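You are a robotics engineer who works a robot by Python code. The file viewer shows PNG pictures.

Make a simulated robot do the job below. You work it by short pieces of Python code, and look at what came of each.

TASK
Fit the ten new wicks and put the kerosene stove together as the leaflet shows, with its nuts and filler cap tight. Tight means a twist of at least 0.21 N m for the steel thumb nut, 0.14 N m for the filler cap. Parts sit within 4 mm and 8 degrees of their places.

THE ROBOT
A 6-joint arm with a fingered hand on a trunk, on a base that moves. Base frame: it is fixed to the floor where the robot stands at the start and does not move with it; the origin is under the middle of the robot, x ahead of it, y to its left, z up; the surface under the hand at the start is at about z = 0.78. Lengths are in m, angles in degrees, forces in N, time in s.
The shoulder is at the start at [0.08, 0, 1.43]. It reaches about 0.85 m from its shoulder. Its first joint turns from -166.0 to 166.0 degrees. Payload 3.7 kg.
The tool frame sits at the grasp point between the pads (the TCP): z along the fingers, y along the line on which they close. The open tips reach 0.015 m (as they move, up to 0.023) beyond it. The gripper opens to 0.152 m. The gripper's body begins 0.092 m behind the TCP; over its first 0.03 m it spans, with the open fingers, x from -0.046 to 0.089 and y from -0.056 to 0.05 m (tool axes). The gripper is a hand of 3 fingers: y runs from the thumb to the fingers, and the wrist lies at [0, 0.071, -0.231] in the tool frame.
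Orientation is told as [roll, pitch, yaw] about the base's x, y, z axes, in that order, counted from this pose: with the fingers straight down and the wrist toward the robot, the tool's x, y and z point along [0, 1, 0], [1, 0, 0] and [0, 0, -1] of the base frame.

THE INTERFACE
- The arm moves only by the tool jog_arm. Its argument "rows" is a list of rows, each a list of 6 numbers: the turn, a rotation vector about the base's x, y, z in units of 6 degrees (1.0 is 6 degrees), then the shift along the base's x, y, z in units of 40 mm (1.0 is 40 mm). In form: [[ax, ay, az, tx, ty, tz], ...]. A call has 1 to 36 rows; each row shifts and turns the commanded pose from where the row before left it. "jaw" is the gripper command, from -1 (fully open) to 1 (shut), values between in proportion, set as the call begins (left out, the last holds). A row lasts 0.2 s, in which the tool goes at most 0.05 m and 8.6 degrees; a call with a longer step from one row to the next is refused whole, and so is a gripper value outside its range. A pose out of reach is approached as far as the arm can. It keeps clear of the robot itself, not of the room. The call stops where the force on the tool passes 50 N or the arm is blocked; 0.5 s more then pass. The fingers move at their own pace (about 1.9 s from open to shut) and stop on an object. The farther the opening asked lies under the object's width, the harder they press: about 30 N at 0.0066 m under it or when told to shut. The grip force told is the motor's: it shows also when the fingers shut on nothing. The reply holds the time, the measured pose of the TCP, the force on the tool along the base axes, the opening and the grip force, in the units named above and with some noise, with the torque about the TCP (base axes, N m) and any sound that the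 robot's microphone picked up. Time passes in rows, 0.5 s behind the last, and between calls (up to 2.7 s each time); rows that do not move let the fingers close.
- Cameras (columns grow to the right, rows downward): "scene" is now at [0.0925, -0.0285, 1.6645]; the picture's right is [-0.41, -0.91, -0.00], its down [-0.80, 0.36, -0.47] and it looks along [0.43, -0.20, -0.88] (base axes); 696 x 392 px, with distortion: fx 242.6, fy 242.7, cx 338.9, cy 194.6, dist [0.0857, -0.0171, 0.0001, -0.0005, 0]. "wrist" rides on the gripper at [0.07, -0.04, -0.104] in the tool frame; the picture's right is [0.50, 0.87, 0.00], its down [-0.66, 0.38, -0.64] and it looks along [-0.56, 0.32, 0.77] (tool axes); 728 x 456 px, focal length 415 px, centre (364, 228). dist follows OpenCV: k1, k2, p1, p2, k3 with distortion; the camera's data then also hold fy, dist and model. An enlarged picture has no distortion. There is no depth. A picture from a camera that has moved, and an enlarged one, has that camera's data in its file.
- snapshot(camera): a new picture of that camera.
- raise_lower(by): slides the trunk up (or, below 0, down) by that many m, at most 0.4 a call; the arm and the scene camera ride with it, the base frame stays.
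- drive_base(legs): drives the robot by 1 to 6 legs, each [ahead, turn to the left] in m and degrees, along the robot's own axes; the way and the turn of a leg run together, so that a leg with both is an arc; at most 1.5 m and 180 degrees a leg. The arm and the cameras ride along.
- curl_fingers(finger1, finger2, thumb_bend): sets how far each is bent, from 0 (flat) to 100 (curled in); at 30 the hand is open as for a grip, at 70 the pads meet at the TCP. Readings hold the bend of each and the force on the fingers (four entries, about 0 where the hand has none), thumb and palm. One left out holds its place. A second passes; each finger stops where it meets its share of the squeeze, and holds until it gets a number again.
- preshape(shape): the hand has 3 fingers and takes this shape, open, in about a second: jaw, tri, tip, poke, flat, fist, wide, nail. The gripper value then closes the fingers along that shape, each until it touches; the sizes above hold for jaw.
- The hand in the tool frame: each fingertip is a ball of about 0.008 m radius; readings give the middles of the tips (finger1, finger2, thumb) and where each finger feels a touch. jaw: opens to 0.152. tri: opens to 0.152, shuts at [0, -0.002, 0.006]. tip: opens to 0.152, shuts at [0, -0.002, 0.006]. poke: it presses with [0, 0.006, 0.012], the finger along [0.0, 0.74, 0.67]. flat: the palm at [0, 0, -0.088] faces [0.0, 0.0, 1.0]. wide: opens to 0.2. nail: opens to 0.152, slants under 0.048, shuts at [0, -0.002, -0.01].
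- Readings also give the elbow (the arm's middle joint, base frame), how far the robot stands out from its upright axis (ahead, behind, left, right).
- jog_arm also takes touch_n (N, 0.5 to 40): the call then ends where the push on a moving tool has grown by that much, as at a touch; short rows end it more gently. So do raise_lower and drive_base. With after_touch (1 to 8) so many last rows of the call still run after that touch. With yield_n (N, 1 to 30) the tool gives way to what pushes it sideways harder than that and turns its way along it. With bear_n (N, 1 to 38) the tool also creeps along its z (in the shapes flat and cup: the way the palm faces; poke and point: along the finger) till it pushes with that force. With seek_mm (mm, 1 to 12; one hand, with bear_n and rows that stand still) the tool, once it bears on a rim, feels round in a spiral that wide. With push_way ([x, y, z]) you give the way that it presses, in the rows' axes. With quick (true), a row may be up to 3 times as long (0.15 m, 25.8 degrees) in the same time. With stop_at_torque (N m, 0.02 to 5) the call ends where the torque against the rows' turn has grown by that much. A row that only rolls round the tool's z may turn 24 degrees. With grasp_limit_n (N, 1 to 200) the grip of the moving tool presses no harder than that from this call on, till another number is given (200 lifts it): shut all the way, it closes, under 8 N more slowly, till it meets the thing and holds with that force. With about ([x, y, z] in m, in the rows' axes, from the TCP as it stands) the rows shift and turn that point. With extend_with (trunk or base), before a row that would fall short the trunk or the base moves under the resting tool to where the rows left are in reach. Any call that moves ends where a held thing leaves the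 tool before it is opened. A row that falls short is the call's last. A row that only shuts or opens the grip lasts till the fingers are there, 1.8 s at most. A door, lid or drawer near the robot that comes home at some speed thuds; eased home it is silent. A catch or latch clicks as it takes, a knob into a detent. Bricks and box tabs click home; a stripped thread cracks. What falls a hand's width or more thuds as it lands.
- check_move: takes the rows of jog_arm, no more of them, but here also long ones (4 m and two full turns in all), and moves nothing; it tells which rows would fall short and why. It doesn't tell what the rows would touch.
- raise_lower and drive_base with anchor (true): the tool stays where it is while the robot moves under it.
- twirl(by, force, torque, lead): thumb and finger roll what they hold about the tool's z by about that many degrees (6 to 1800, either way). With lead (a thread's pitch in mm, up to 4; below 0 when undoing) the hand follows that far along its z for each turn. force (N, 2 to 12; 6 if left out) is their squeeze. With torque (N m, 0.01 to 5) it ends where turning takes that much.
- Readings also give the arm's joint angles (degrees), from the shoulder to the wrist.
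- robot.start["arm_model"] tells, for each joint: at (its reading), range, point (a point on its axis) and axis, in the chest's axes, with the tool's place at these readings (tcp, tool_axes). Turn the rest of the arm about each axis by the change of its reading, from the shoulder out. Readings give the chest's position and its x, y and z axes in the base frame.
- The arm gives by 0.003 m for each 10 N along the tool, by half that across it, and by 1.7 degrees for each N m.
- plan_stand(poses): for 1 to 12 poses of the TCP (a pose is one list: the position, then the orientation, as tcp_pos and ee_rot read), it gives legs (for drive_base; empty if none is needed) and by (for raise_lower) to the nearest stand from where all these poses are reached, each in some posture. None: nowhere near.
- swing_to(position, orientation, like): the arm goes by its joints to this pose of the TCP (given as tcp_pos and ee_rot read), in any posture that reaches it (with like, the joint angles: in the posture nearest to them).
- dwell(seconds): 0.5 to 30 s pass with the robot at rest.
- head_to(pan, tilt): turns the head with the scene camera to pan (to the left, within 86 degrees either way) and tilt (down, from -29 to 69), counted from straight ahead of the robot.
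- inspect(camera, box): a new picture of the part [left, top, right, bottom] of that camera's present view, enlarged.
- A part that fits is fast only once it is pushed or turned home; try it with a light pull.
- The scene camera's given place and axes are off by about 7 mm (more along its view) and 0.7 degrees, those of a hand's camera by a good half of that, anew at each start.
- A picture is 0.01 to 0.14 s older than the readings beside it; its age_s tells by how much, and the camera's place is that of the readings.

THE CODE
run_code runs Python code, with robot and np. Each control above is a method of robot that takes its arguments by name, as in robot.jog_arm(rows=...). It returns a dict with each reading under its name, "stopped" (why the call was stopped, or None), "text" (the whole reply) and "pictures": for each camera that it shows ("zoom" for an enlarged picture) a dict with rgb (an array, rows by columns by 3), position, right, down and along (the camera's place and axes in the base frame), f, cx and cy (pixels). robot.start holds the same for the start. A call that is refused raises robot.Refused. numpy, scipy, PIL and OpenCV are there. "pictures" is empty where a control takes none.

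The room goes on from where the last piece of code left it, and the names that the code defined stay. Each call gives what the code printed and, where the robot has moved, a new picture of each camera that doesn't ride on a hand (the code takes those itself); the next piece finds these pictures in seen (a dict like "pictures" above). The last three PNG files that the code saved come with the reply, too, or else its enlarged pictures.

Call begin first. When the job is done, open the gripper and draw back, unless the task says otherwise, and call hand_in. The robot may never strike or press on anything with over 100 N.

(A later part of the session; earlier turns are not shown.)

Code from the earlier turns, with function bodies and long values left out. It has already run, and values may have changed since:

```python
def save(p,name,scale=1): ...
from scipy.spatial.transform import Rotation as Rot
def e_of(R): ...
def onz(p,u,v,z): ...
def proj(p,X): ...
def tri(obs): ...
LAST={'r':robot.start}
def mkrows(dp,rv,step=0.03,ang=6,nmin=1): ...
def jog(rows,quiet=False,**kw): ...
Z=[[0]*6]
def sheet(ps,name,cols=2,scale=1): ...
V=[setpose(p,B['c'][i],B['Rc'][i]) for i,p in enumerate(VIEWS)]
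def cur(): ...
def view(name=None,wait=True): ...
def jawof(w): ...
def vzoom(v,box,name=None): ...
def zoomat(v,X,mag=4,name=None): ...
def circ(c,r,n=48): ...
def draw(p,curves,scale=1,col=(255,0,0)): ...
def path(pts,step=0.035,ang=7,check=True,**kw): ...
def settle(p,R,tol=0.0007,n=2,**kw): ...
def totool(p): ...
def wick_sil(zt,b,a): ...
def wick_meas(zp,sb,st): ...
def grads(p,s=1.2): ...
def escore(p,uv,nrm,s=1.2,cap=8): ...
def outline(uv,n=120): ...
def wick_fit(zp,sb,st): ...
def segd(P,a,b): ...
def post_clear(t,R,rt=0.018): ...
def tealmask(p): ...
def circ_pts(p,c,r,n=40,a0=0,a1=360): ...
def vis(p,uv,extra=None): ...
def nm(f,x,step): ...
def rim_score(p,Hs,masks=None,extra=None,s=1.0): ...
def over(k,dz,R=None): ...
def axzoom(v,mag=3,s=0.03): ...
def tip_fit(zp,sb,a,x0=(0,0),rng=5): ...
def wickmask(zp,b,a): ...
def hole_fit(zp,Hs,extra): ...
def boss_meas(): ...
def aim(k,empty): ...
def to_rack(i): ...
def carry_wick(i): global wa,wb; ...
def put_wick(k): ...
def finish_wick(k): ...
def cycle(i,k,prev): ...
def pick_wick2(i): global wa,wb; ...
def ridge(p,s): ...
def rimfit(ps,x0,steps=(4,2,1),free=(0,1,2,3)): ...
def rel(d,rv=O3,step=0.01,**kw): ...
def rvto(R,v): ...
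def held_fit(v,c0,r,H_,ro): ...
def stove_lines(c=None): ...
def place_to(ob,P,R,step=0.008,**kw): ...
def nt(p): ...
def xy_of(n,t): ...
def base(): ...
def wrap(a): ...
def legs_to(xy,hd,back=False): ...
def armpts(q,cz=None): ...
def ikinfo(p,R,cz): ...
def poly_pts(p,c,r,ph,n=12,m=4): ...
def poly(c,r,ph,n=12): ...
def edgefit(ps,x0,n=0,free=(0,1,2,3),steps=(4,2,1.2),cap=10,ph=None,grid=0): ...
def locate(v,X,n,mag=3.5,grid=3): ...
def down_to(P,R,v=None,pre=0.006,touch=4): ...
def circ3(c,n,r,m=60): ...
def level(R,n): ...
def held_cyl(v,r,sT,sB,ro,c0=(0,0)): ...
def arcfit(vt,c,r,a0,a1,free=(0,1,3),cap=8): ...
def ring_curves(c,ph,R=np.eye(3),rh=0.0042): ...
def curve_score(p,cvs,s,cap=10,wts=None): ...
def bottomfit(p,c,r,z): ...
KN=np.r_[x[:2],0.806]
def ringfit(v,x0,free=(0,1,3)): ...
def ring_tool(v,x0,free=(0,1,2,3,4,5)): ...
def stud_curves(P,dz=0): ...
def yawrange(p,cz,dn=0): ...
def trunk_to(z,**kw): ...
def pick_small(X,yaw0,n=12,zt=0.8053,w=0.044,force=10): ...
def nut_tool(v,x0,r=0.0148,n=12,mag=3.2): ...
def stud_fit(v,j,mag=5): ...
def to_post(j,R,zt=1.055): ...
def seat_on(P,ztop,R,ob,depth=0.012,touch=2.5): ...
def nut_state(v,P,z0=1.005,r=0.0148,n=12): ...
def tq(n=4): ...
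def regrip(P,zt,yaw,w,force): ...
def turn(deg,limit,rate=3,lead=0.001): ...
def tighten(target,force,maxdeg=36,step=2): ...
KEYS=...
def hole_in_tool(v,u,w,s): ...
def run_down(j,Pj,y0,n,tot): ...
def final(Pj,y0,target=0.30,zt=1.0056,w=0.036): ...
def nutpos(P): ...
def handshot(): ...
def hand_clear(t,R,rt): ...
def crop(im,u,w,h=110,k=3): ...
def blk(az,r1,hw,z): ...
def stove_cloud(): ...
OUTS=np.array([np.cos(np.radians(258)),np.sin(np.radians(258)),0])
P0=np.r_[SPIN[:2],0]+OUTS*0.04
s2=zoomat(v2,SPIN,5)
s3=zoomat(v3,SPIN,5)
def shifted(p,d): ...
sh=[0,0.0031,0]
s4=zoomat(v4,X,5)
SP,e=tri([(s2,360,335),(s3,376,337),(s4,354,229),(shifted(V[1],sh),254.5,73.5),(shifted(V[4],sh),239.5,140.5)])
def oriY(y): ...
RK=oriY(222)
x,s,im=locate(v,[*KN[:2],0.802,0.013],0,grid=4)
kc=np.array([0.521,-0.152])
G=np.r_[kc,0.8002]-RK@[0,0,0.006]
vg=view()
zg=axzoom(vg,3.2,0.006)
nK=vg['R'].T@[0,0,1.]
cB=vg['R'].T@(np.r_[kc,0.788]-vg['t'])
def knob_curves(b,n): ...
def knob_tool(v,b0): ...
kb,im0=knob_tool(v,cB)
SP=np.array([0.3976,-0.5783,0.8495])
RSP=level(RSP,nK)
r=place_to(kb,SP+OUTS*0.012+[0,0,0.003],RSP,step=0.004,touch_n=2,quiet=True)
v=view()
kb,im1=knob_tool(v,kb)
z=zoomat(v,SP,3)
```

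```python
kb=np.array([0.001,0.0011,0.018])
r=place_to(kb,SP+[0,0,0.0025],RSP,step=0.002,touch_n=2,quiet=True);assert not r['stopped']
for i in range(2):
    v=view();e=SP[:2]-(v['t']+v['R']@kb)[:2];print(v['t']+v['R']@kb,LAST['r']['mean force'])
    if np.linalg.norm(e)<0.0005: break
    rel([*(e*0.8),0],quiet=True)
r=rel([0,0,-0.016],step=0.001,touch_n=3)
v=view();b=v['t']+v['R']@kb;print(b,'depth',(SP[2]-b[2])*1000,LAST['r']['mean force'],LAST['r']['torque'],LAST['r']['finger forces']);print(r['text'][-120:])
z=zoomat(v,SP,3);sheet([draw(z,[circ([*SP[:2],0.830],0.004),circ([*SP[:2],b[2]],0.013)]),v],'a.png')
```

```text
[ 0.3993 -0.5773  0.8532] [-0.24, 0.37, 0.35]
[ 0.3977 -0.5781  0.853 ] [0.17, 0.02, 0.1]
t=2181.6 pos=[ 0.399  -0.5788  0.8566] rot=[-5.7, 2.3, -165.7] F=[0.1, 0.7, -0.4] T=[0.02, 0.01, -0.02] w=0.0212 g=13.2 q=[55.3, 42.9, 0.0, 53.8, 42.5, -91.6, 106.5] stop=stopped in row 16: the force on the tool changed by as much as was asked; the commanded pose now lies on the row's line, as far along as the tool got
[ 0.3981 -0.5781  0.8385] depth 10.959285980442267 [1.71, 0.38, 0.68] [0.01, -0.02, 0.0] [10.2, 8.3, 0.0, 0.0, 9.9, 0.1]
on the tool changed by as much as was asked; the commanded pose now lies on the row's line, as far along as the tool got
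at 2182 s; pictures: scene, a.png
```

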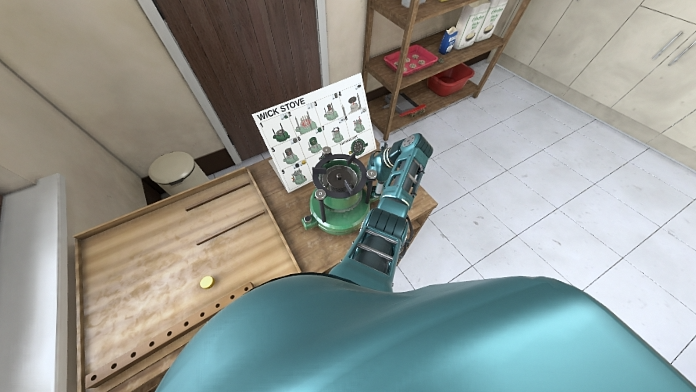

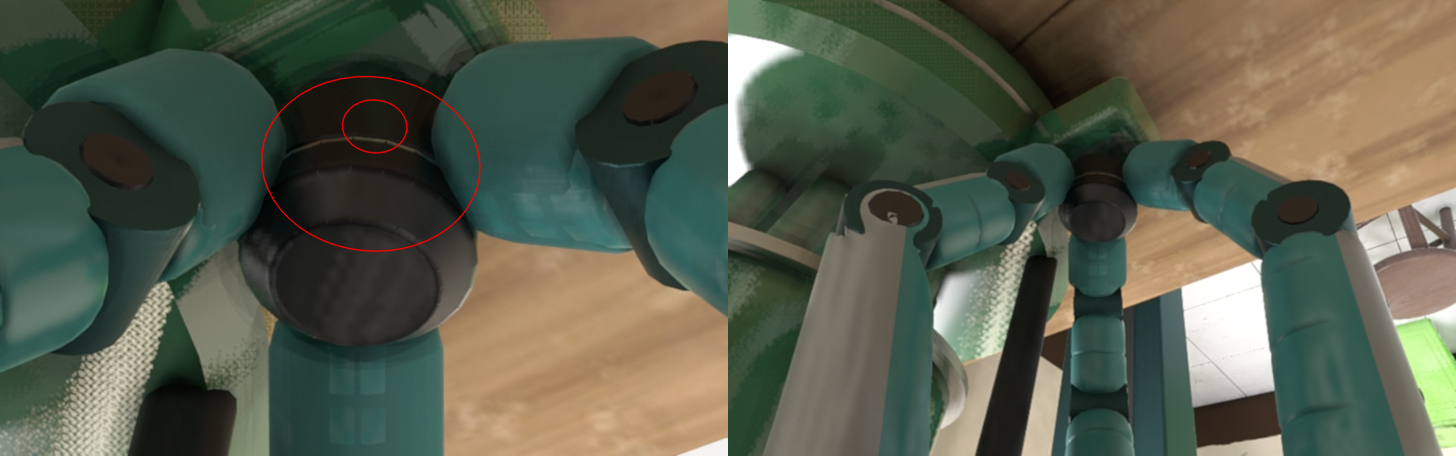

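```python
print(LAST['r']['text'])
v=view()
print(v.keys())
from PIL import Image
Image.fromarray(v['rgb']).save('w.png')
```

```text
time: 2182.1
tcp_pos: [0.3988, -0.5789, 0.8567]
ee_rot: [-5.7, 2.4, -165.9]
contact_force: [2.9, 1.0, 0.6]
mean force: [1.71, 0.38, 0.68]
torque: [0.01, -0.02, 0.0]
gripper_width: 0.0218
grasp_force: 12.4
shape: tip
bend: [65.0, 65.0, 64.0]
finger forces: [10.2, 8.3, 0.0, 0.0, 9.9, 0.1]
fingertips: [[0.0164, 0.0086, 0.0063], [-0.0151, 0.0087, 0.005], [-0.0007, -0.0184, 0.0057]]
touch: [[0.0109, 0.0068, 0.0047], [-0.0097, 0.0066, 0.0051], [0.0, -0.0133, 0.0046]]
joint angles: [55.4, 42.7, 0.0, 54.0, 42.6, -91.7, 106.5]
elbow: [0.2107, -0.382, 1.0879]
trunk travel left (down, up): [-0.674, 0.166]
robot x, y, heading: [0.0206, -0.1355, -9.2]
stands out: [0.532, 0.268, 0.304, 0.488]
chest position: [0.0238, -0.1374, 1.3147]
chest axes: [[0.9871, -0.1602, -0.0006], [0.1602, 0.9871, 0.0], [0.0006, -0.0001, 1.0]]
head pan, tilt: [-30.1, 57.9]
dict_keys(['position', 'right', 'down', 'along', 'f', 'cx', 'cy', 'age_s', 'rgb', 'tcp', 'rot', 'q', 'chest', 'Rh', 'pnom', 'w', 't', 'R', 'Cnom'])
at 2183 s; pictures: scene, w.png
```

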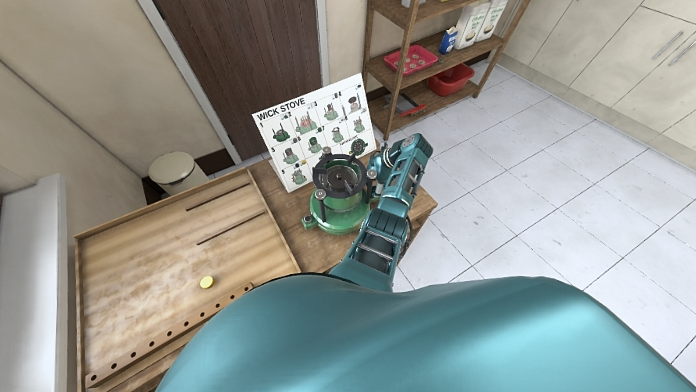

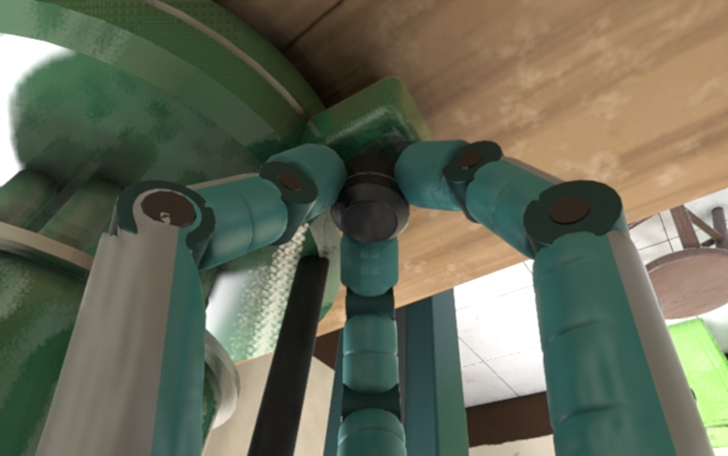

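```python
import inspect as _i
z=robot.inspect(camera='scene',box=[245,65,385,200])
Image.fromarray(z['pictures']['zoom']['rgb']).save('leaf.png')
z=robot.inspect(camera='wrist',box=[290,80,450,260])
Image.fromarray(z['pictures']['zoom']['rgb']).save('kn.png')
```

```text
at 2183 s; pictures: leaf.png, kn.png
```

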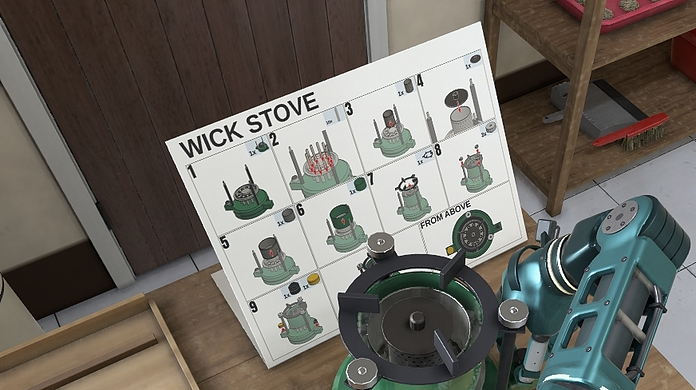

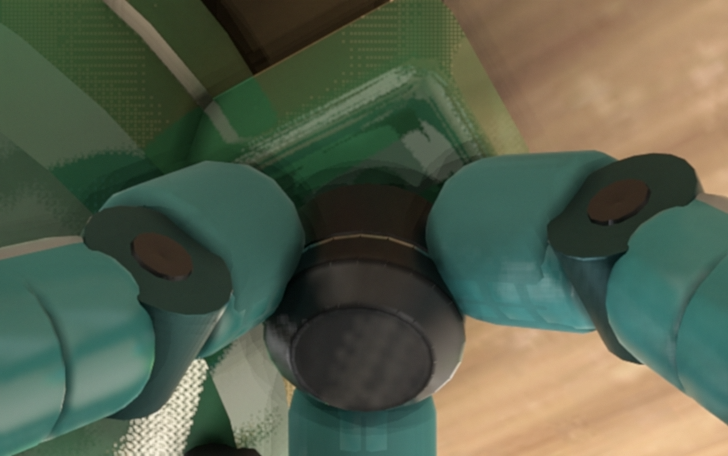

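```python
z=robot.inspect(camera='scene',box=[280,160,330,195])
Image.fromarray(z['pictures']['zoom']['rgb']).save('leaf.png')
z=robot.inspect(camera='scene',box=[335,130,385,165])
Image.fromarray(z['pictures']['zoom']['rgb']).save('leaf2.png')
import glob,os
print(sorted(glob.glob('*.png'),key=os.path.getmtime)[:200])
```

```text
['c.png', 'b.png', 'a.png', 'w.png', 'kn.png', 'leaf.png', 'leaf2.png']
at 2183 s; pictures: leaf.png, leaf2.png
```

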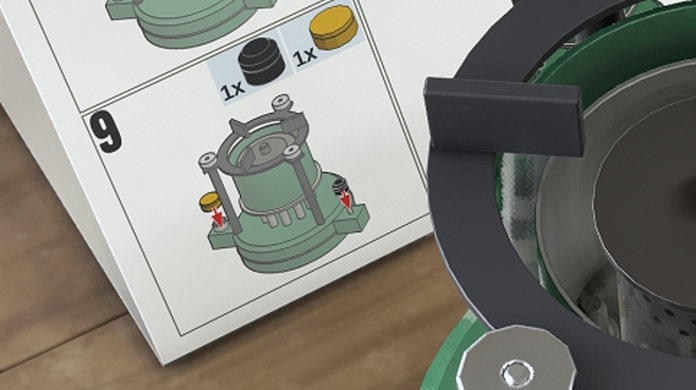

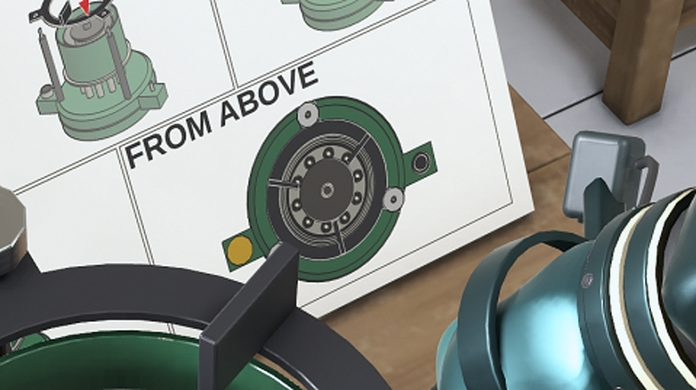

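```python
r=jog(Z*3,jaw=1,grasp_limit_n=25,quiet=True);print(r['finger forces'],r['gripper_width'],r['tcp_pos'],r.get('mean force'))
for i in range(7):
    r=jog([[0,0,0,0,0,-0.001/0.04]]+Z*3,quiet=True)
    txt=[l for l in r['text'].split('\n') if l.split(':')[0] not in KEYS]
    print(i,r['tcp_pos'],r.get('mean force'),r['finger forces'],r['gripper_width'],np.array(r['touch'])[:,2],txt)
    if r['mean force'][2]>14: break
z=robot.inspect(camera='wrist',box=[290,80,450,260])
Image.fromarray(z['pictures']['zoom']['rgb']).save('kn.png')
```

```text
[23.6, 21.3, 0.1, 0.0, 23.1, 0.0] 0.0219 [0.3984, -0.5793, 0.8557] [2.88, 0.8, -0.68]
0 [0.3986, -0.5793, 0.8556] [2.29, 1.87, 0.12] [24.4, 22.2, 0.0, 0.1, 22.8, 0.0] 0.0219 [0.0048 0.0042 0.0036] []
1 [0.3986, -0.5794, 0.8553] [1.8, 2.24, 2.04] [25.5, 22.4, 0.0, 0.1, 22.5, 0.0] 0.022 [0.0047 0.0036 0.0039] []
2 [0.3979, -0.5789, 0.8539] [1.3, 2.26, 2.8] [25.3, 22.9, 0.0, 0.0, 23.4, 0.0] 0.0225 [0.0048 0.004  0.0033] []
3 [0.3979, -0.5789, 0.8538] [1.21, 2.42, 3.94] [25.1, 23.1, 0.0, 0.1, 23.2, 0.1] 0.0225 [0.0049 0.0042 0.003 ] []
4 [0.3979, -0.5789, 0.8537] [1.04, 3.29, 5.67] [25.4, 23.2, 0.1, 0.0, 23.3, 0.1] 0.0225 [0.0057 0.0045 0.004 ] []
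5 [0.3979, -0.5789, 0.8535] [0.71, 3.34, 7.38] [25.2, 23.2, 0.0, 0.0, 23.5, 0.1] 0.0225 [0.0042 0.0038 0.0045] []
6 [0.3978, -0.5789, 0.8534] [1.73, 2.9, 8.75] [25.5, 23.1, 0.1, 0.1, 23.6, 0.1] 0.0226 [0.0046 0.0041 0.0042] []
at 2193 s; pictures: scene, kn.png
```

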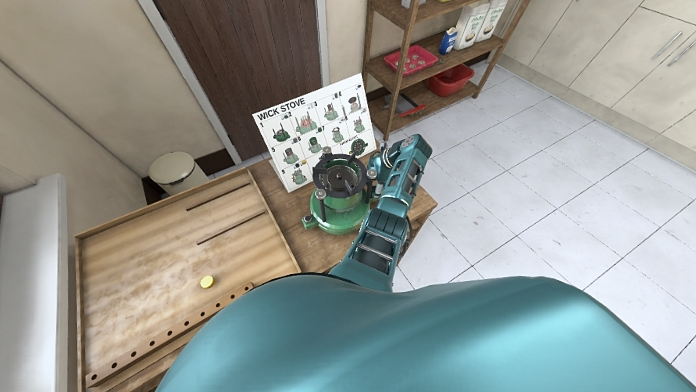

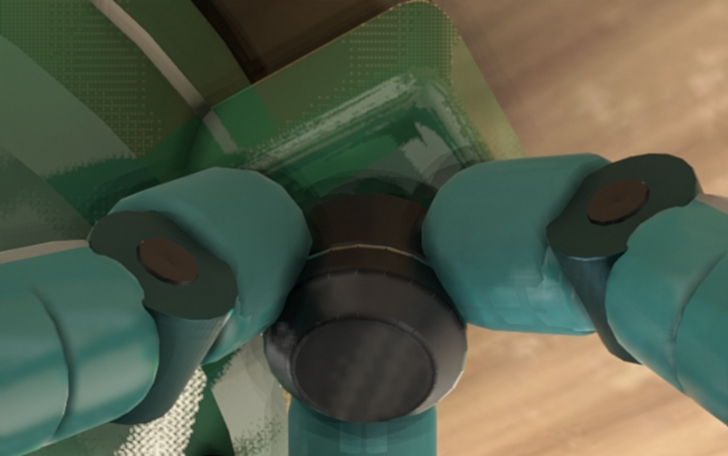

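```python
for i in range(10):
    r=jog([[0,0,0,0,0,-0.001/0.04]]+Z*3,quiet=True)
    txt=[l for l in r['text'].split('\n') if l.split(':')[0] not in KEYS]
    print(i,r['tcp_pos'],r.get('mean force'),r['finger forces'],r['gripper_width'],np.array(r['touch'])[:,2],txt)
    if r['mean force'][2]>20: break
z=robot.inspect(camera='wrist',box=[290,80,450,260])
Image.fromarray(z['pictures']['zoom']['rgb']).save('kn.png')
```

```text
0 [0.3979, -0.5803, 0.8545] [0.98, 3.81, 11.26] [25.6, 23.8, 0.1, 0.0, 23.7, 0.0] 0.0225 [0.0055 0.0042 0.0035] []
1 [0.398, -0.5804, 0.8543] [0.41, 4.2, 12.5] [27.0, 24.3, 0.0, 0.0, 24.0, 0.0] 0.0227 [0.0055 0.0042 0.0041] []
2 [0.398, -0.5804, 0.8541] [0.18, 4.34, 14.17] [27.3, 24.4, 0.0, 0.0, 24.4, 0.0] 0.0226 [0.0052 0.0041 0.004 ] []
3 [0.398, -0.5804, 0.8541] [0.24, 4.59, 14.43] [27.1, 24.6, 0.0, 0.0, 24.5, 0.0] 0.0226 [0.0047 0.0038 0.0045] []
4 [0.399, -0.5792, 0.8533] [0.06, 5.17, 16.31] [27.5, 24.9, 0.0, 0.0, 24.9, 0.1] 0.0227 [0.0054 0.0038 0.0039] []
5 [0.3989, -0.5792, 0.8531] [1.31, 3.65, 17.79] [29.0, 25.4, 0.0, 0.0, 25.1, 0.0] 0.0233 [0.0049 0.005  0.0036] []
6 [0.399, -0.5792, 0.8529] [-1.44, 4.12, 19.5] [29.3, 25.7, 0.0, 0.1, 24.7, 0.1] 0.0233 [0.0049 0.0043 0.0042] []
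7 [0.3991, -0.5793, 0.8528] [-1.24, 5.22, 21.43] [29.3, 26.4, 0.1, 0.0, 25.3, 0.0] 0.0233 [0.0056 0.0039 0.0046] []
at 2202 s; pictures: scene, kn.png
```

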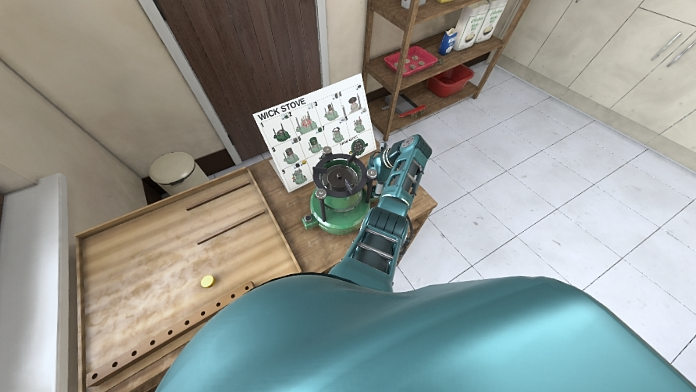

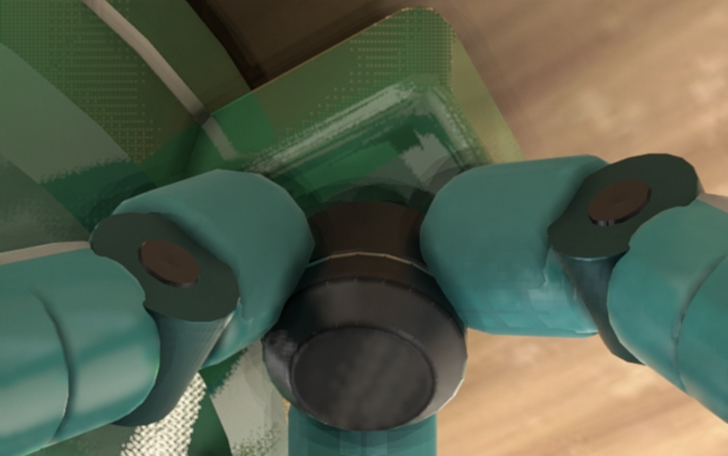

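```python
for i in range(16):
    fz=LAST['r']['mean force'][2]
    dz=0.002 if fz>5 else 0.001
    r=jog([[0,0,0,0,0,dz/0.04]]+Z*3,quiet=True)
    txt=[l for l in r['text'].split('\n') if l.split(':')[0] not in KEYS]
    print(i,r['tcp_pos'],r.get('mean force'),r['finger forces'],r['gripper_width'],txt)
    if r['mean force'][2]<-3 or r['tcp_pos'][2]>0.8575: break
z=robot.inspect(camera='wrist',box=[290,80,450,260])
Image.fromarray(z['pictures']['zoom']['rgb']).save('kn.png')
```

```text
0 [0.399, -0.5791, 0.8529] [0.29, 3.54, 18.2] [29.1, 25.4, 0.0, 0.0, 25.2, 0.0] 0.0233 []
1 [0.3989, -0.5792, 0.853] [1.25, 3.41, 14.42] [28.7, 25.1, 0.0, 0.0, 25.5, 0.1] 0.0233 []
2 [0.3989, -0.5791, 0.8532] [1.98, 3.2, 11.17] [28.4, 24.9, 0.0, 0.1, 25.6, 0.0] 0.0232 []
3 [0.3989, -0.5791, 0.8533] [1.85, 1.21, 7.35] [28.5, 24.3, 0.0, 0.1, 25.2, 0.1] 0.0232 []
4 [0.3989, -0.5792, 0.8535] [1.34, 2.48, 4.07] [27.9, 24.9, 0.0, 0.0, 25.1, 0.0] 0.0232 []
5 [0.3988, -0.5791, 0.8536] [2.57, 1.58, 2.16] [27.8, 24.3, 0.0, 0.0, 25.1, 0.1] 0.0233 []
6 [0.3987, -0.5791, 0.8537] [2.72, 0.81, 0.42] [27.8, 24.0, 0.0, 0.1, 25.0, 0.0] 0.0233 []
7 [0.3988, -0.5792, 0.8538] [2.51, 1.5, -0.69] [27.5, 24.3, 0.1, 0.0, 24.5, 0.0] 0.0232 []
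8 [0.3988, -0.5792, 0.8538] [2.2, 1.17, -0.72] [27.5, 24.3, 0.0, 0.0, 24.6, 0.0] 0.0232 []
9 [0.3988, -0.5793, 0.8543] [2.07, 1.59, -2.75] [27.2, 24.0, 0.0, 0.0, 24.4, 0.1] 0.0229 []
10 [0.3987, -0.5792, 0.8544] [3.35, 0.42, -4.16] [26.8, 23.1, 0.0, 0.0, 24.2, 0.1] 0.0228 []
at 2212 s; pictures: scene, kn.png
```

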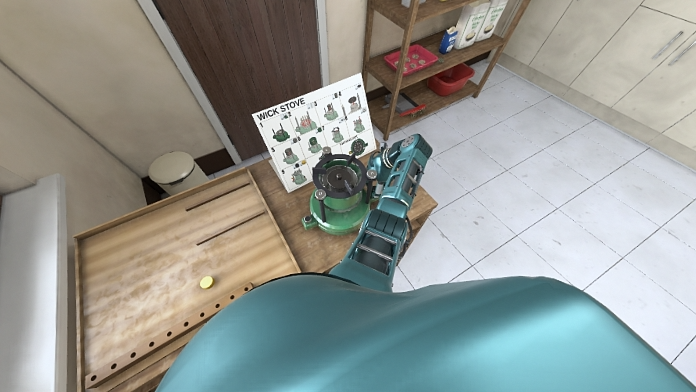

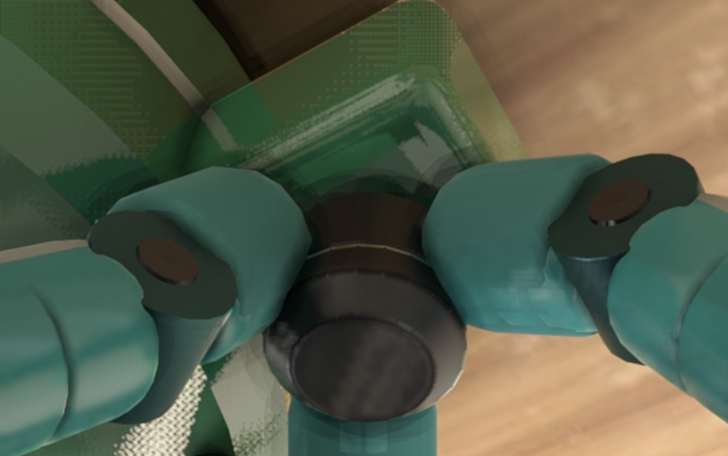

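```python
for i in range(8):
    r=jog([[0,0,0,0,0,-0.002/0.04]]+Z*3,quiet=True)
    txt=[l for l in r['text'].split('\n') if l.split(':')[0] not in KEYS]
    print(i,r['tcp_pos'],r.get('mean force'),txt)
    if r['mean force'][2]>10: break
for i in range(8):
    fz=LAST['r']['mean force'][2]
    if fz<2.5: break
    r=jog([[0,0,0,0,0,min(0.002,fz/1800)/0.04]]+Z*3,quiet=True)
    print(i,r['tcp_pos'],r.get('mean force'))
r=jog(Z*4,jaw=jawof(0.036),quiet=True);print(r['tcp_pos'],r.get('mean force'),r['finger forces'],r['gripper_width'],r['fingertips'])
v=view()
z=robot.inspect(camera='wrist',box=[270,60,470,270])
Image.fromarray(z['pictures']['zoom']['rgb']).save('kn.png')
print(v['t'],e_of(v['R']))
```

```text
0 [0.3987, -0.5792, 0.8542] [2.92, 1.34, -1.74] []
1 [0.3987, -0.5791, 0.8542] [2.76, -0.32, 0.44] []
2 [0.3987, -0.5792, 0.854] [2.67, 1.02, 3.7] []
3 [0.3987, -0.5792, 0.8538] [1.25, 2.02, 7.01] []
4 [0.3983, -0.5791, 0.8535] [2.25, 2.49, 10.53] []
0 [0.3983, -0.5791, 0.8536] [2.27, 2.17, 7.4]
1 [0.3984, -0.5791, 0.8538] [0.76, 1.53, 4.23]
2 [0.3979, -0.58, 0.8552] [1.25, -0.18, 1.8]
[0.3979, -0.58, 0.8547] [0.2, -0.07, 0.81] [0.1, 0.1, 0.0, 0.1, 0.0, 0.0] 0.0373 [[0.0222, 0.013, 0.0058], [-0.0232, 0.0127, 0.0059], [-0.0001, -0.0267, 0.005]]
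[ 0.3984 -0.5789  0.8543] [  -5.5282    2.2965 -165.8438]
at 2224 s; pictures: scene, kn.png
```

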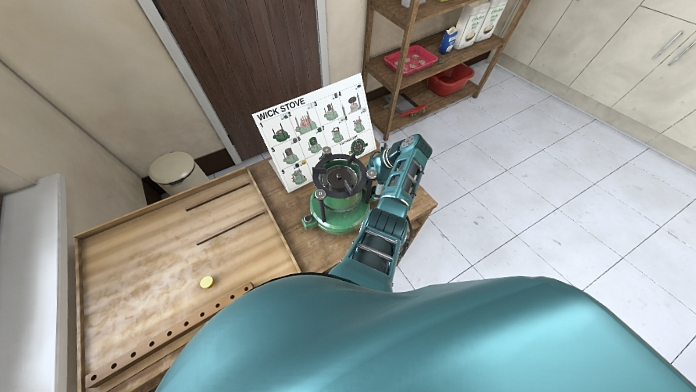

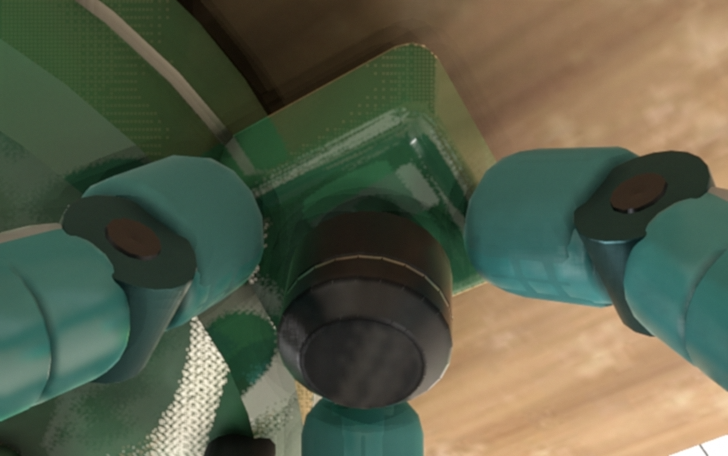

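```python
t0=v['t'].copy();R0=v['R'].copy()
print(OUTS,SP)
def knob_clear(t,R,rt):
    k=np.array([0,0,1.]);ds=[]
    a=np.radians(np.arange(0,360,10))
    K=np.vstack([np.c_[SP[0]+0.0135*np.cos(a),SP[1]+0.0135*np.sin(a),np.full(len(a),z)] for z in (0.84,0.845,0.85,0.855,0.860)]+[np.c_[SP[0]+r_*np.cos(a),SP[1]+r_*np.sin(a),np.full(len(a),0.863)] for r_ in (0.003,0.007,0.0105)])
    P=(K-t)@R
    for az in (30,150,270):
        u=np.array([np.cos(np.radians(az)),np.sin(np.radians(az)),0])
        ds.append(segd(P,u*rt+k*0.006,u*(rt+0.0125)-k*0.015).min()-0.0105)
    return round(min(ds)*1000)
for rt in (0.0265,0.031):
  print('rt',rt)
  for o,dz in [(0,0),(0,0.01),(0.002,0.014),(0.004,0.02),(0.008,0.025),(0.012,0.03),(0.02,0.033),(0.03,0.035),(0.04,0.035),(0.05,0.05),(0.05,0.1),(0.05,0.15),(0.06,0.2)]:
    t=t0+o*np.r_[OUTS[:2],0]+[0,0,dz]
    print(o,dz,knob_clear(t,R0,rt),hand_clear(t,R0,rt))
```

```text
[-0.2079 -0.9781  0.    ] [ 0.3976 -0.5783  0.8495]
rt 0.0265
0 0 2 {'fing': 8, 'palm': 12, 'flange': 17, 'cam': 52}
0 0.01 2 {'fing': 4, 'palm': 11, 'flange': 19, 'cam': 52}
0.002 0.014 2 {'fing': 5, 'palm': 12, 'flange': 22, 'cam': 55}
0.004 0.02 4 {'fing': 5, 'palm': 14, 'flange': 26, 'cam': 57}
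0.008 0.025 6 {'fing': 9, 'palm': 18, 'flange': 31, 'cam': 62}
0.012 0.03 10 {'fing': 13, 'palm': 22, 'flange': 37, 'cam': 67}
0.02 0.033 12 {'fing': 21, 'palm': 30, 'flange': 45, 'cam': 75}
0.03 0.035 16 {'fing': 31, 'palm': 40, 'flange': 55, 'cam': 83}
0.04 0.035 21 {'fing': 41, 'palm': 49, 'flange': 64, 'cam': 92}
0.05 0.05 37 {'fing': 51, 'palm': 62, 'flange': 79, 'cam': 105}
0.05 0.1 82 {'fing': 46, 'palm': 81, 'flange': 109, 'cam': 123}
0.05 0.15 130 {'fing': 53, 'palm': 115, 'flange': 148, 'cam': 155}
0.06 0.2 181 {'fing': 79, 'palm': 161, 'flange': 196, 'cam': 195}
rt 0.031
0 0 6 {'fing': 7, 'palm': 12, 'flange': 17, 'cam': 52}
0 0.01 6 {'fing': 4, 'palm': 11, 'flange': 19, 'cam': 52}
0.002 0.014 6 {'fing': 5, 'palm': 12, 'flange': 22, 'cam': 55}
0.004 0.02 8 {'fing': 5, 'palm': 14, 'flange': 26, 'cam': 57}
0.008 0.025 10 {'fing': 9, 'palm': 18, 'flange': 31, 'cam': 62}
0.012 0.03 12 {'fing': 13, 'palm': 22, 'flange': 37, 'cam': 67}
0.02 0.033 15 {'fing': 21, 'palm': 30, 'flange': 45, 'cam': 75}
0.03 0.035 18 {'fing': 31, 'palm': 40, 'flange': 55, 'cam': 83}
0.04 0.035 22 {'fing': 41, 'palm': 49, 'flange': 64, 'cam': 92}
0.05 0.05 38 {'fing': 50, 'palm': 62, 'flange': 79, 'cam': 105}
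0.05 0.1 82 {'fing': 46, 'palm': 81, 'flange': 109, 'cam': 123}
0.05 0.15 130 {'fing': 51, 'palm': 115, 'flange': 148, 'cam': 155}
0.06 0.2 181 {'fing': 77, 'palm': 161, 'flange': 196, 'cam': 195}
at 2224 s; pictures: none, as the robot has not moved
```

```python
r=jog(Z*3,jaw=jawof(0.041),quiet=True);print(r['gripper_width'],r['finger forces'])
p0,_=cur()
pts=[(p0+o*OUTS+[0,0,dz],None) for o,dz in [(0.0015,0.008),(0.0035,0.015),(0.006,0.021),(0.009,0.026),(0.013,0.031),(0.022,0.035)]]
r=path(pts,step=0.008,touch_n=3,quiet=True);print(r['stopped'],r['tcp_pos'],r['finger forces'])
assert not r['stopped']
va=view();za=zoomat(va,SP,4)
r=path([(p0+0.048*OUTS+[0,0,0.036],None)],step=0.01,touch_n=3,quiet=True);print(r['stopped'],r['tcp_pos'],r['finger forces'])
vb=view();zb=zoomat(vb,SP,4)
sheet([za,zb],'a.png')
Image.fromarray(vb['rgb']).save('w.png')
```

```text
0.0418 [0.0, 0.0, 0.1, 0.0, 0.0, 0.1]
None [0.394, -0.6001, 0.8885] [0.0, 0.0, 0.0, 0.0, 0.0, 0.0]
None [0.3876, -0.6272, 0.8911] [0.0, 0.0, 0.0, 0.0, 0.0, 0.0]
at 2230 s; pictures: scene, a.png, w.png
```

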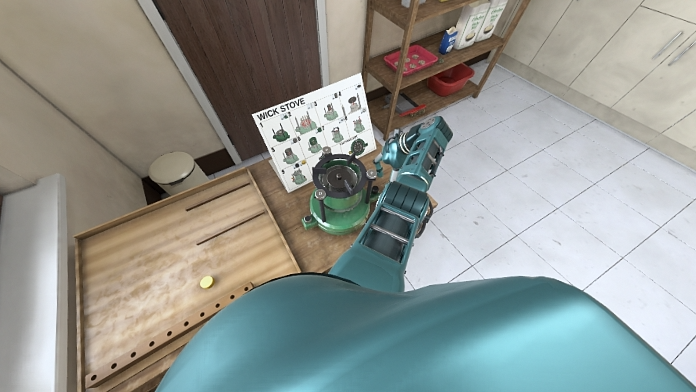

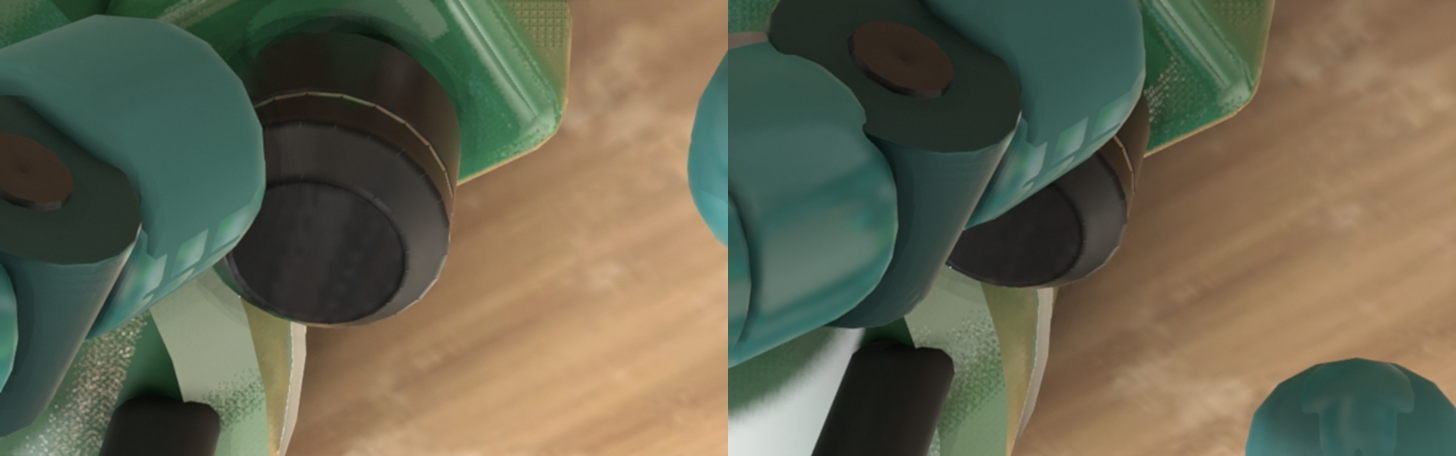

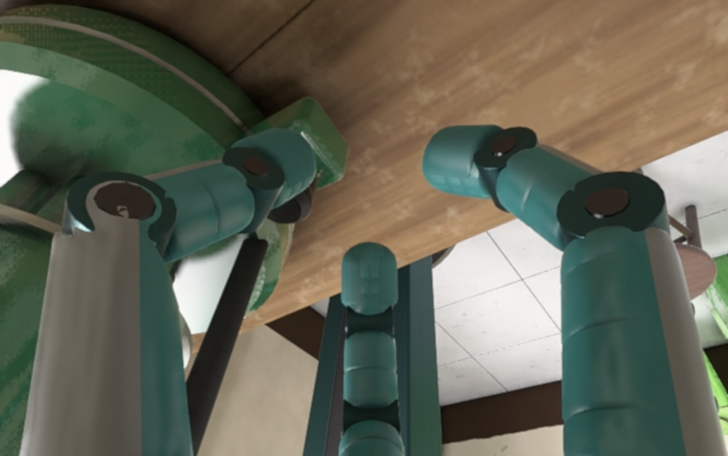

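```python
def fakeview(vv,t):
    q=dict(vv);q['position']=np.array(vv['position'])+(np.array(t)-vv['t']);return q
K0=np.array([SP[0],SP[1],0.838])
for az,d,z in [(280,0.06,0.86),(290,0.07,0.85),(300,0.07,0.85),(310,0.07,0.85),(314,0.08,0.85),(314,0.1,0.85),(270,0.1,0.85),(260,0.1,0.85),(280,0.12,0.85),(250,0.1,0.85)]:
    t=np.r_[SP[:2]+d*np.array([np.cos(np.radians(az)),np.sin(np.radians(az))]),z]
    q=fakeview(vb,t);c=q['position']-K0
    print(az,d,z,np.round(t,3),proj(q,K0).round(),'elev',round(np.degrees(np.arctan2(c[2],np.linalg.norm(c[:2])))),hand_clear(t,R0,0.031),ikinfo(t,R0,LAST['r']['chest position'][2]))
```

```text
280 0.06 0.86 [ 0.408 -0.637  0.86 ] [[326. 271.]] elev 39 {'fing': 54, 'palm': 70, 'flange': 75, 'cam': 109} []
290 0.07 0.85 [ 0.422 -0.644  0.85 ] [[343. 306.]] elev 35 {'fing': 53, 'palm': 81, 'flange': 82, 'cam': 115} []
300 0.07 0.85 [ 0.433 -0.639  0.85 ] [[369. 309.]] elev 35 {'fing': 45, 'palm': 75, 'flange': 79, 'cam': 110} []
310 0.07 0.85 [ 0.443 -0.632  0.85 ] [[395. 309.]] elev 35 {'fing': 37, 'palm': 67, 'flange': 71, 'cam': 103} []
314 0.08 0.85 [ 0.453 -0.636  0.85 ] [[409. 321.]] elev 33 {'fing': 39, 'palm': 70, 'flange': 74, 'cam': 108} []
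314 0.1 0.85 [ 0.467 -0.65   0.85 ] [[416. 343.]] elev 30 {'fing': 51, 'palm': 85, 'flange': 89, 'cam': 124} []
270 0.1 0.85 [ 0.398 -0.678  0.85 ] [[268. 322.]] elev 31 {'fing': 92, 'palm': 110, 'flange': 113, 'cam': 149} []
260 0.1 0.85 [ 0.38  -0.677  0.85 ] [[235. 308.]] elev 32 {'fing': 95, 'palm': 108, 'flange': 112, 'cam': 145} []
280 0.12 0.85 [ 0.418 -0.696  0.85 ] [[292. 350.]] elev 28 {'fing': 103, 'palm': 131, 'flange': 133, 'cam': 167} []
250 0.1 0.85 [ 0.363 -0.672  0.85 ] [[204. 291.]] elev 32 {'fing': 95, 'palm': 105, 'flange': 110, 'cam': 139} []
at 2230 s; pictures: none, as the robot has not moved
```

```python
t=np.r_[SP[:2]+0.1*np.array([np.cos(np.radians(272)),np.sin(np.radians(272))]),0.89]
try:
    r=path([(t,None),(np.r_[t[:2],0.845],None)],step=0.015,touch_n=4,quiet=True);print(r['stopped'],r['tcp_pos'],r['joint angles'])
except RuntimeError as e: print(e)
vc=view();zc=zoomat(vc,K0,4)
save(zc,'a.png',2)
Image.fromarray(vc['rgb']).save('w.png')
```

```text
would fall short: row 2, 3, 4, 5, 6, 7 (row 2: the arm is stretched; short by 0.011 m and 0.0 degrees; no clear posture reaches the last pose from here; it does with the tool turned by [-29.0, -7.0, -1.0] degrees about the base axes; with extend_with the robot looks for a place from which the rows are in reach)
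fingertips at the last pose, as now bent (base frame): [[0.394, -0.705, 0.836], [0.382, -0.658, 0.841], [0.429, -0.671, 0.84]]
at 2230 s; pictures: scene, a.png, w.png
```

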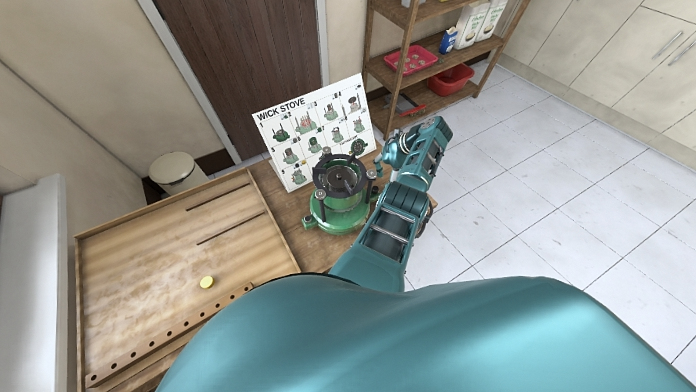

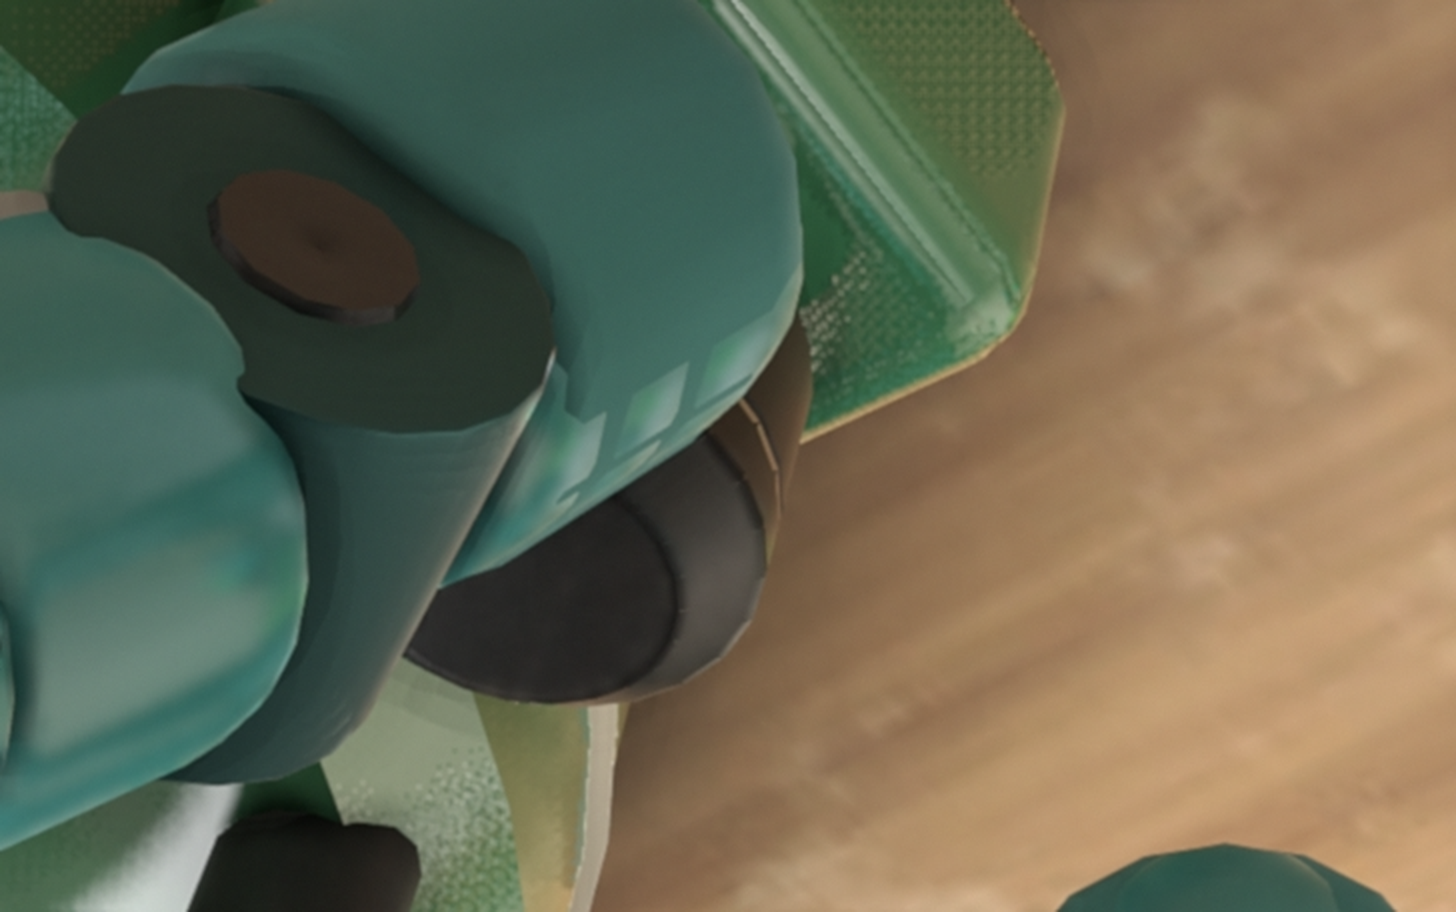

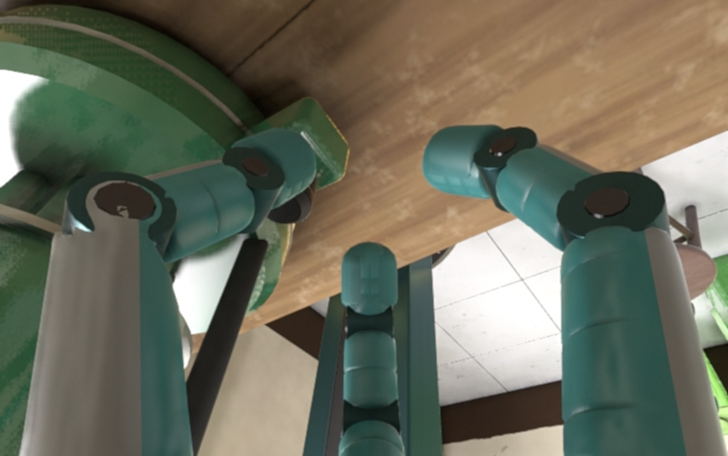

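```python
def chk(pts,step=0.035):
    p0,Rc=cur();rows=[]
    for p,R in pts:
        p=p0 if p is None else np.array(p,float);R=Rc if R is None else R
        rows+=mkrows(p-p0,Rot.from_matrix(R@Rc.T).as_rotvec(),step,7);p0,Rc=p,R
    return robot.check_move(rows=[[float(x) for x in r] for r in rows[:36]])['text']
print(LAST['r']['joint angles'],LAST['r']['elbow'],LAST['r']['chest position'])
for az,d in [(240,0.085),(230,0.09),(250,0.075),(220,0.1),(262,0.065)]:
    t=np.r_[SP[:2]+d*np.array([np.cos(np.radians(az)),np.sin(np.radians(az))]),0.891]
    t2=np.r_[t[:2],0.84]
    q=fakeview(vb,t2);c=q['position']-K0
    print(az,d,np.round(t,3),proj(q,K0).round(),'elev',round(np.degrees(np.arctan2(c[2],np.linalg.norm(c[:2])))),hand_clear(t2,R0,0.031),knob_clear(t2,R0,0.031),chk([(t,None)])[:90])
```

```text
[58.3, 54.0, 0.0, 38.2, 42.5, -90.3, 101.2] [0.2139, -0.4249, 1.1438] [0.0222, -0.136, 1.3138]
240 0.085 [ 0.355 -0.652  0.891] [[188. 279.]] elev 33 {'fing': 76, 'palm': 87, 'flange': 91, 'cam': 120} 41 every row is in reach
fingertips at the last pose, as now bent (base frame): [[0.348, -0.6
230 0.09 [ 0.34  -0.647  0.891] [[152. 258.]] elev 34 {'fing': 77, 'palm': 88, 'flange': 92, 'cam': 117} 38 every row is in reach
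fingertips at the last pose, as now bent (base frame): [[0.333, -0.6
250 0.075 [ 0.372 -0.649  0.891] [[230. 290.]] elev 34 {'fing': 68, 'palm': 81, 'flange': 84, 'cam': 117} 39 every row is in reach
fingertips at the last pose, as now bent (base frame): [[0.365, -0.6
220 0.1 [ 0.321 -0.643  0.891] [[102. 232.]] elev 34 {'fing': 80, 'palm': 92, 'flange': 97, 'cam': 116} 41 every row is in reach
fingertips at the last pose, as now bent (base frame): [[0.314, -0.6
262 0.065 [ 0.389 -0.643  0.891] [[272. 297.]] elev 34 {'fing': 59, 'palm': 75, 'flange': 76, 'cam': 113} 28 every row is in reach
fingertips at the last pose, as now bent (base frame): [[0.381, -0.6
at 2230 s; pictures: scene
```

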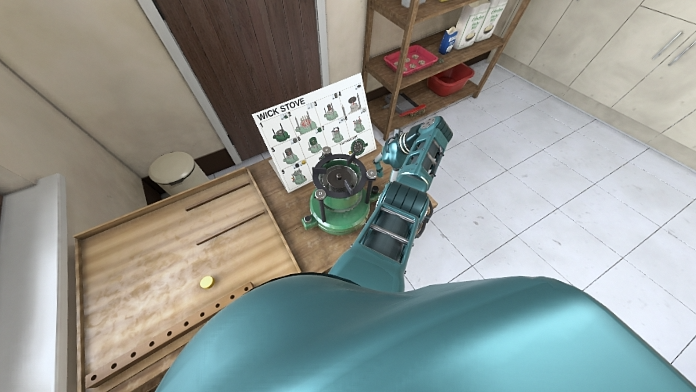

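```python
t=np.r_[SP[:2]+0.072*np.array([np.cos(np.radians(256)),np.sin(np.radians(256))]),0.891]
r=path([(t,None)],step=0.012,touch_n=4,quiet=True);print(r['stopped'],r['tcp_pos'])
vd=view();zd=zoomat(vd,K0,4)
r=robot.raise_lower(by=-0.055,touch_n=4);LAST['r']=r;print(r['stopped'],r['tcp_pos'],r['elbow'])
vc=view();zc=zoomat(vc,K0,4)
save(zc,'a.png',2)
Image.fromarray(vc['rgb']).save('w.png')
```

```text
Traceback (most recent call last):
  File "code146", line 2, in <module>
    r=path([(t,None)],step=0.012,touch_n=4,quiet=True);print(r['stopped'],r['tcp_pos'])
  File "code29", line 10, in path
    if 'would fall short' in t: raise RuntimeError(t)
                                ^^^^^^^^^^^^^^^^^^^^^
RuntimeError: would fall short: row 2 (row 2: the arm is stretched; short by 0.003 m and 0.0 degrees; the last pose is in reach with the trunk moved by -0.05 m; with extend_with the robot looks for a place from which the rows are in reach)
fingertips at the last pose, as now bent (base frame): [[0.373, -0.676, 0.882], [0.361, -0.628, 0.887], [0.409, -0.641, 0.886]]
at 2230 s; pictures: scene
```

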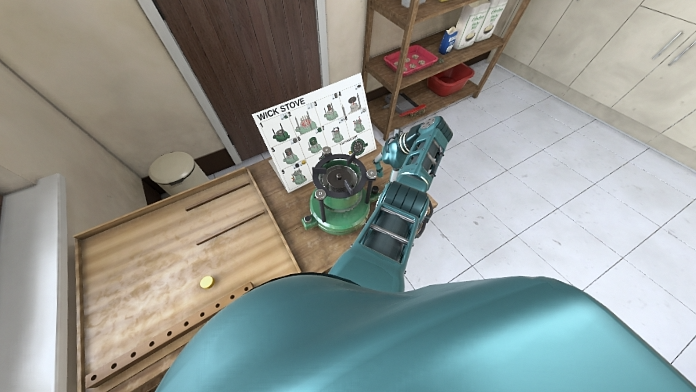

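```python
t=np.r_[SP[:2]+0.068*np.array([np.cos(np.radians(252)),np.sin(np.radians(252))]),0.893]
print(knob_clear(np.r_[t[:2],0.838],R0,0.031))
r=path([(t,None)],step=0.012,touch_n=4,quiet=True);print(r['stopped'],r['tcp_pos'])
vd=view();zd=zoomat(vd,K0,4)
r=robot.raise_lower(by=-0.055,touch_n=4);LAST['r']=r;print(r['stopped'],r['tcp_pos'],r['elbow'])
vc=view();zc=zoomat(vc,K0,4)
save(zc,'a.png',2)
Image.fromarray(vc['rgb']).save('w.png')
```

```text
34
None [0.3758, -0.6427, 0.8936]
None [0.3777, -0.6436, 0.8373] [0.2141, -0.4437, 1.124]
at 2237 s; pictures: scene, a.png, w.png
```

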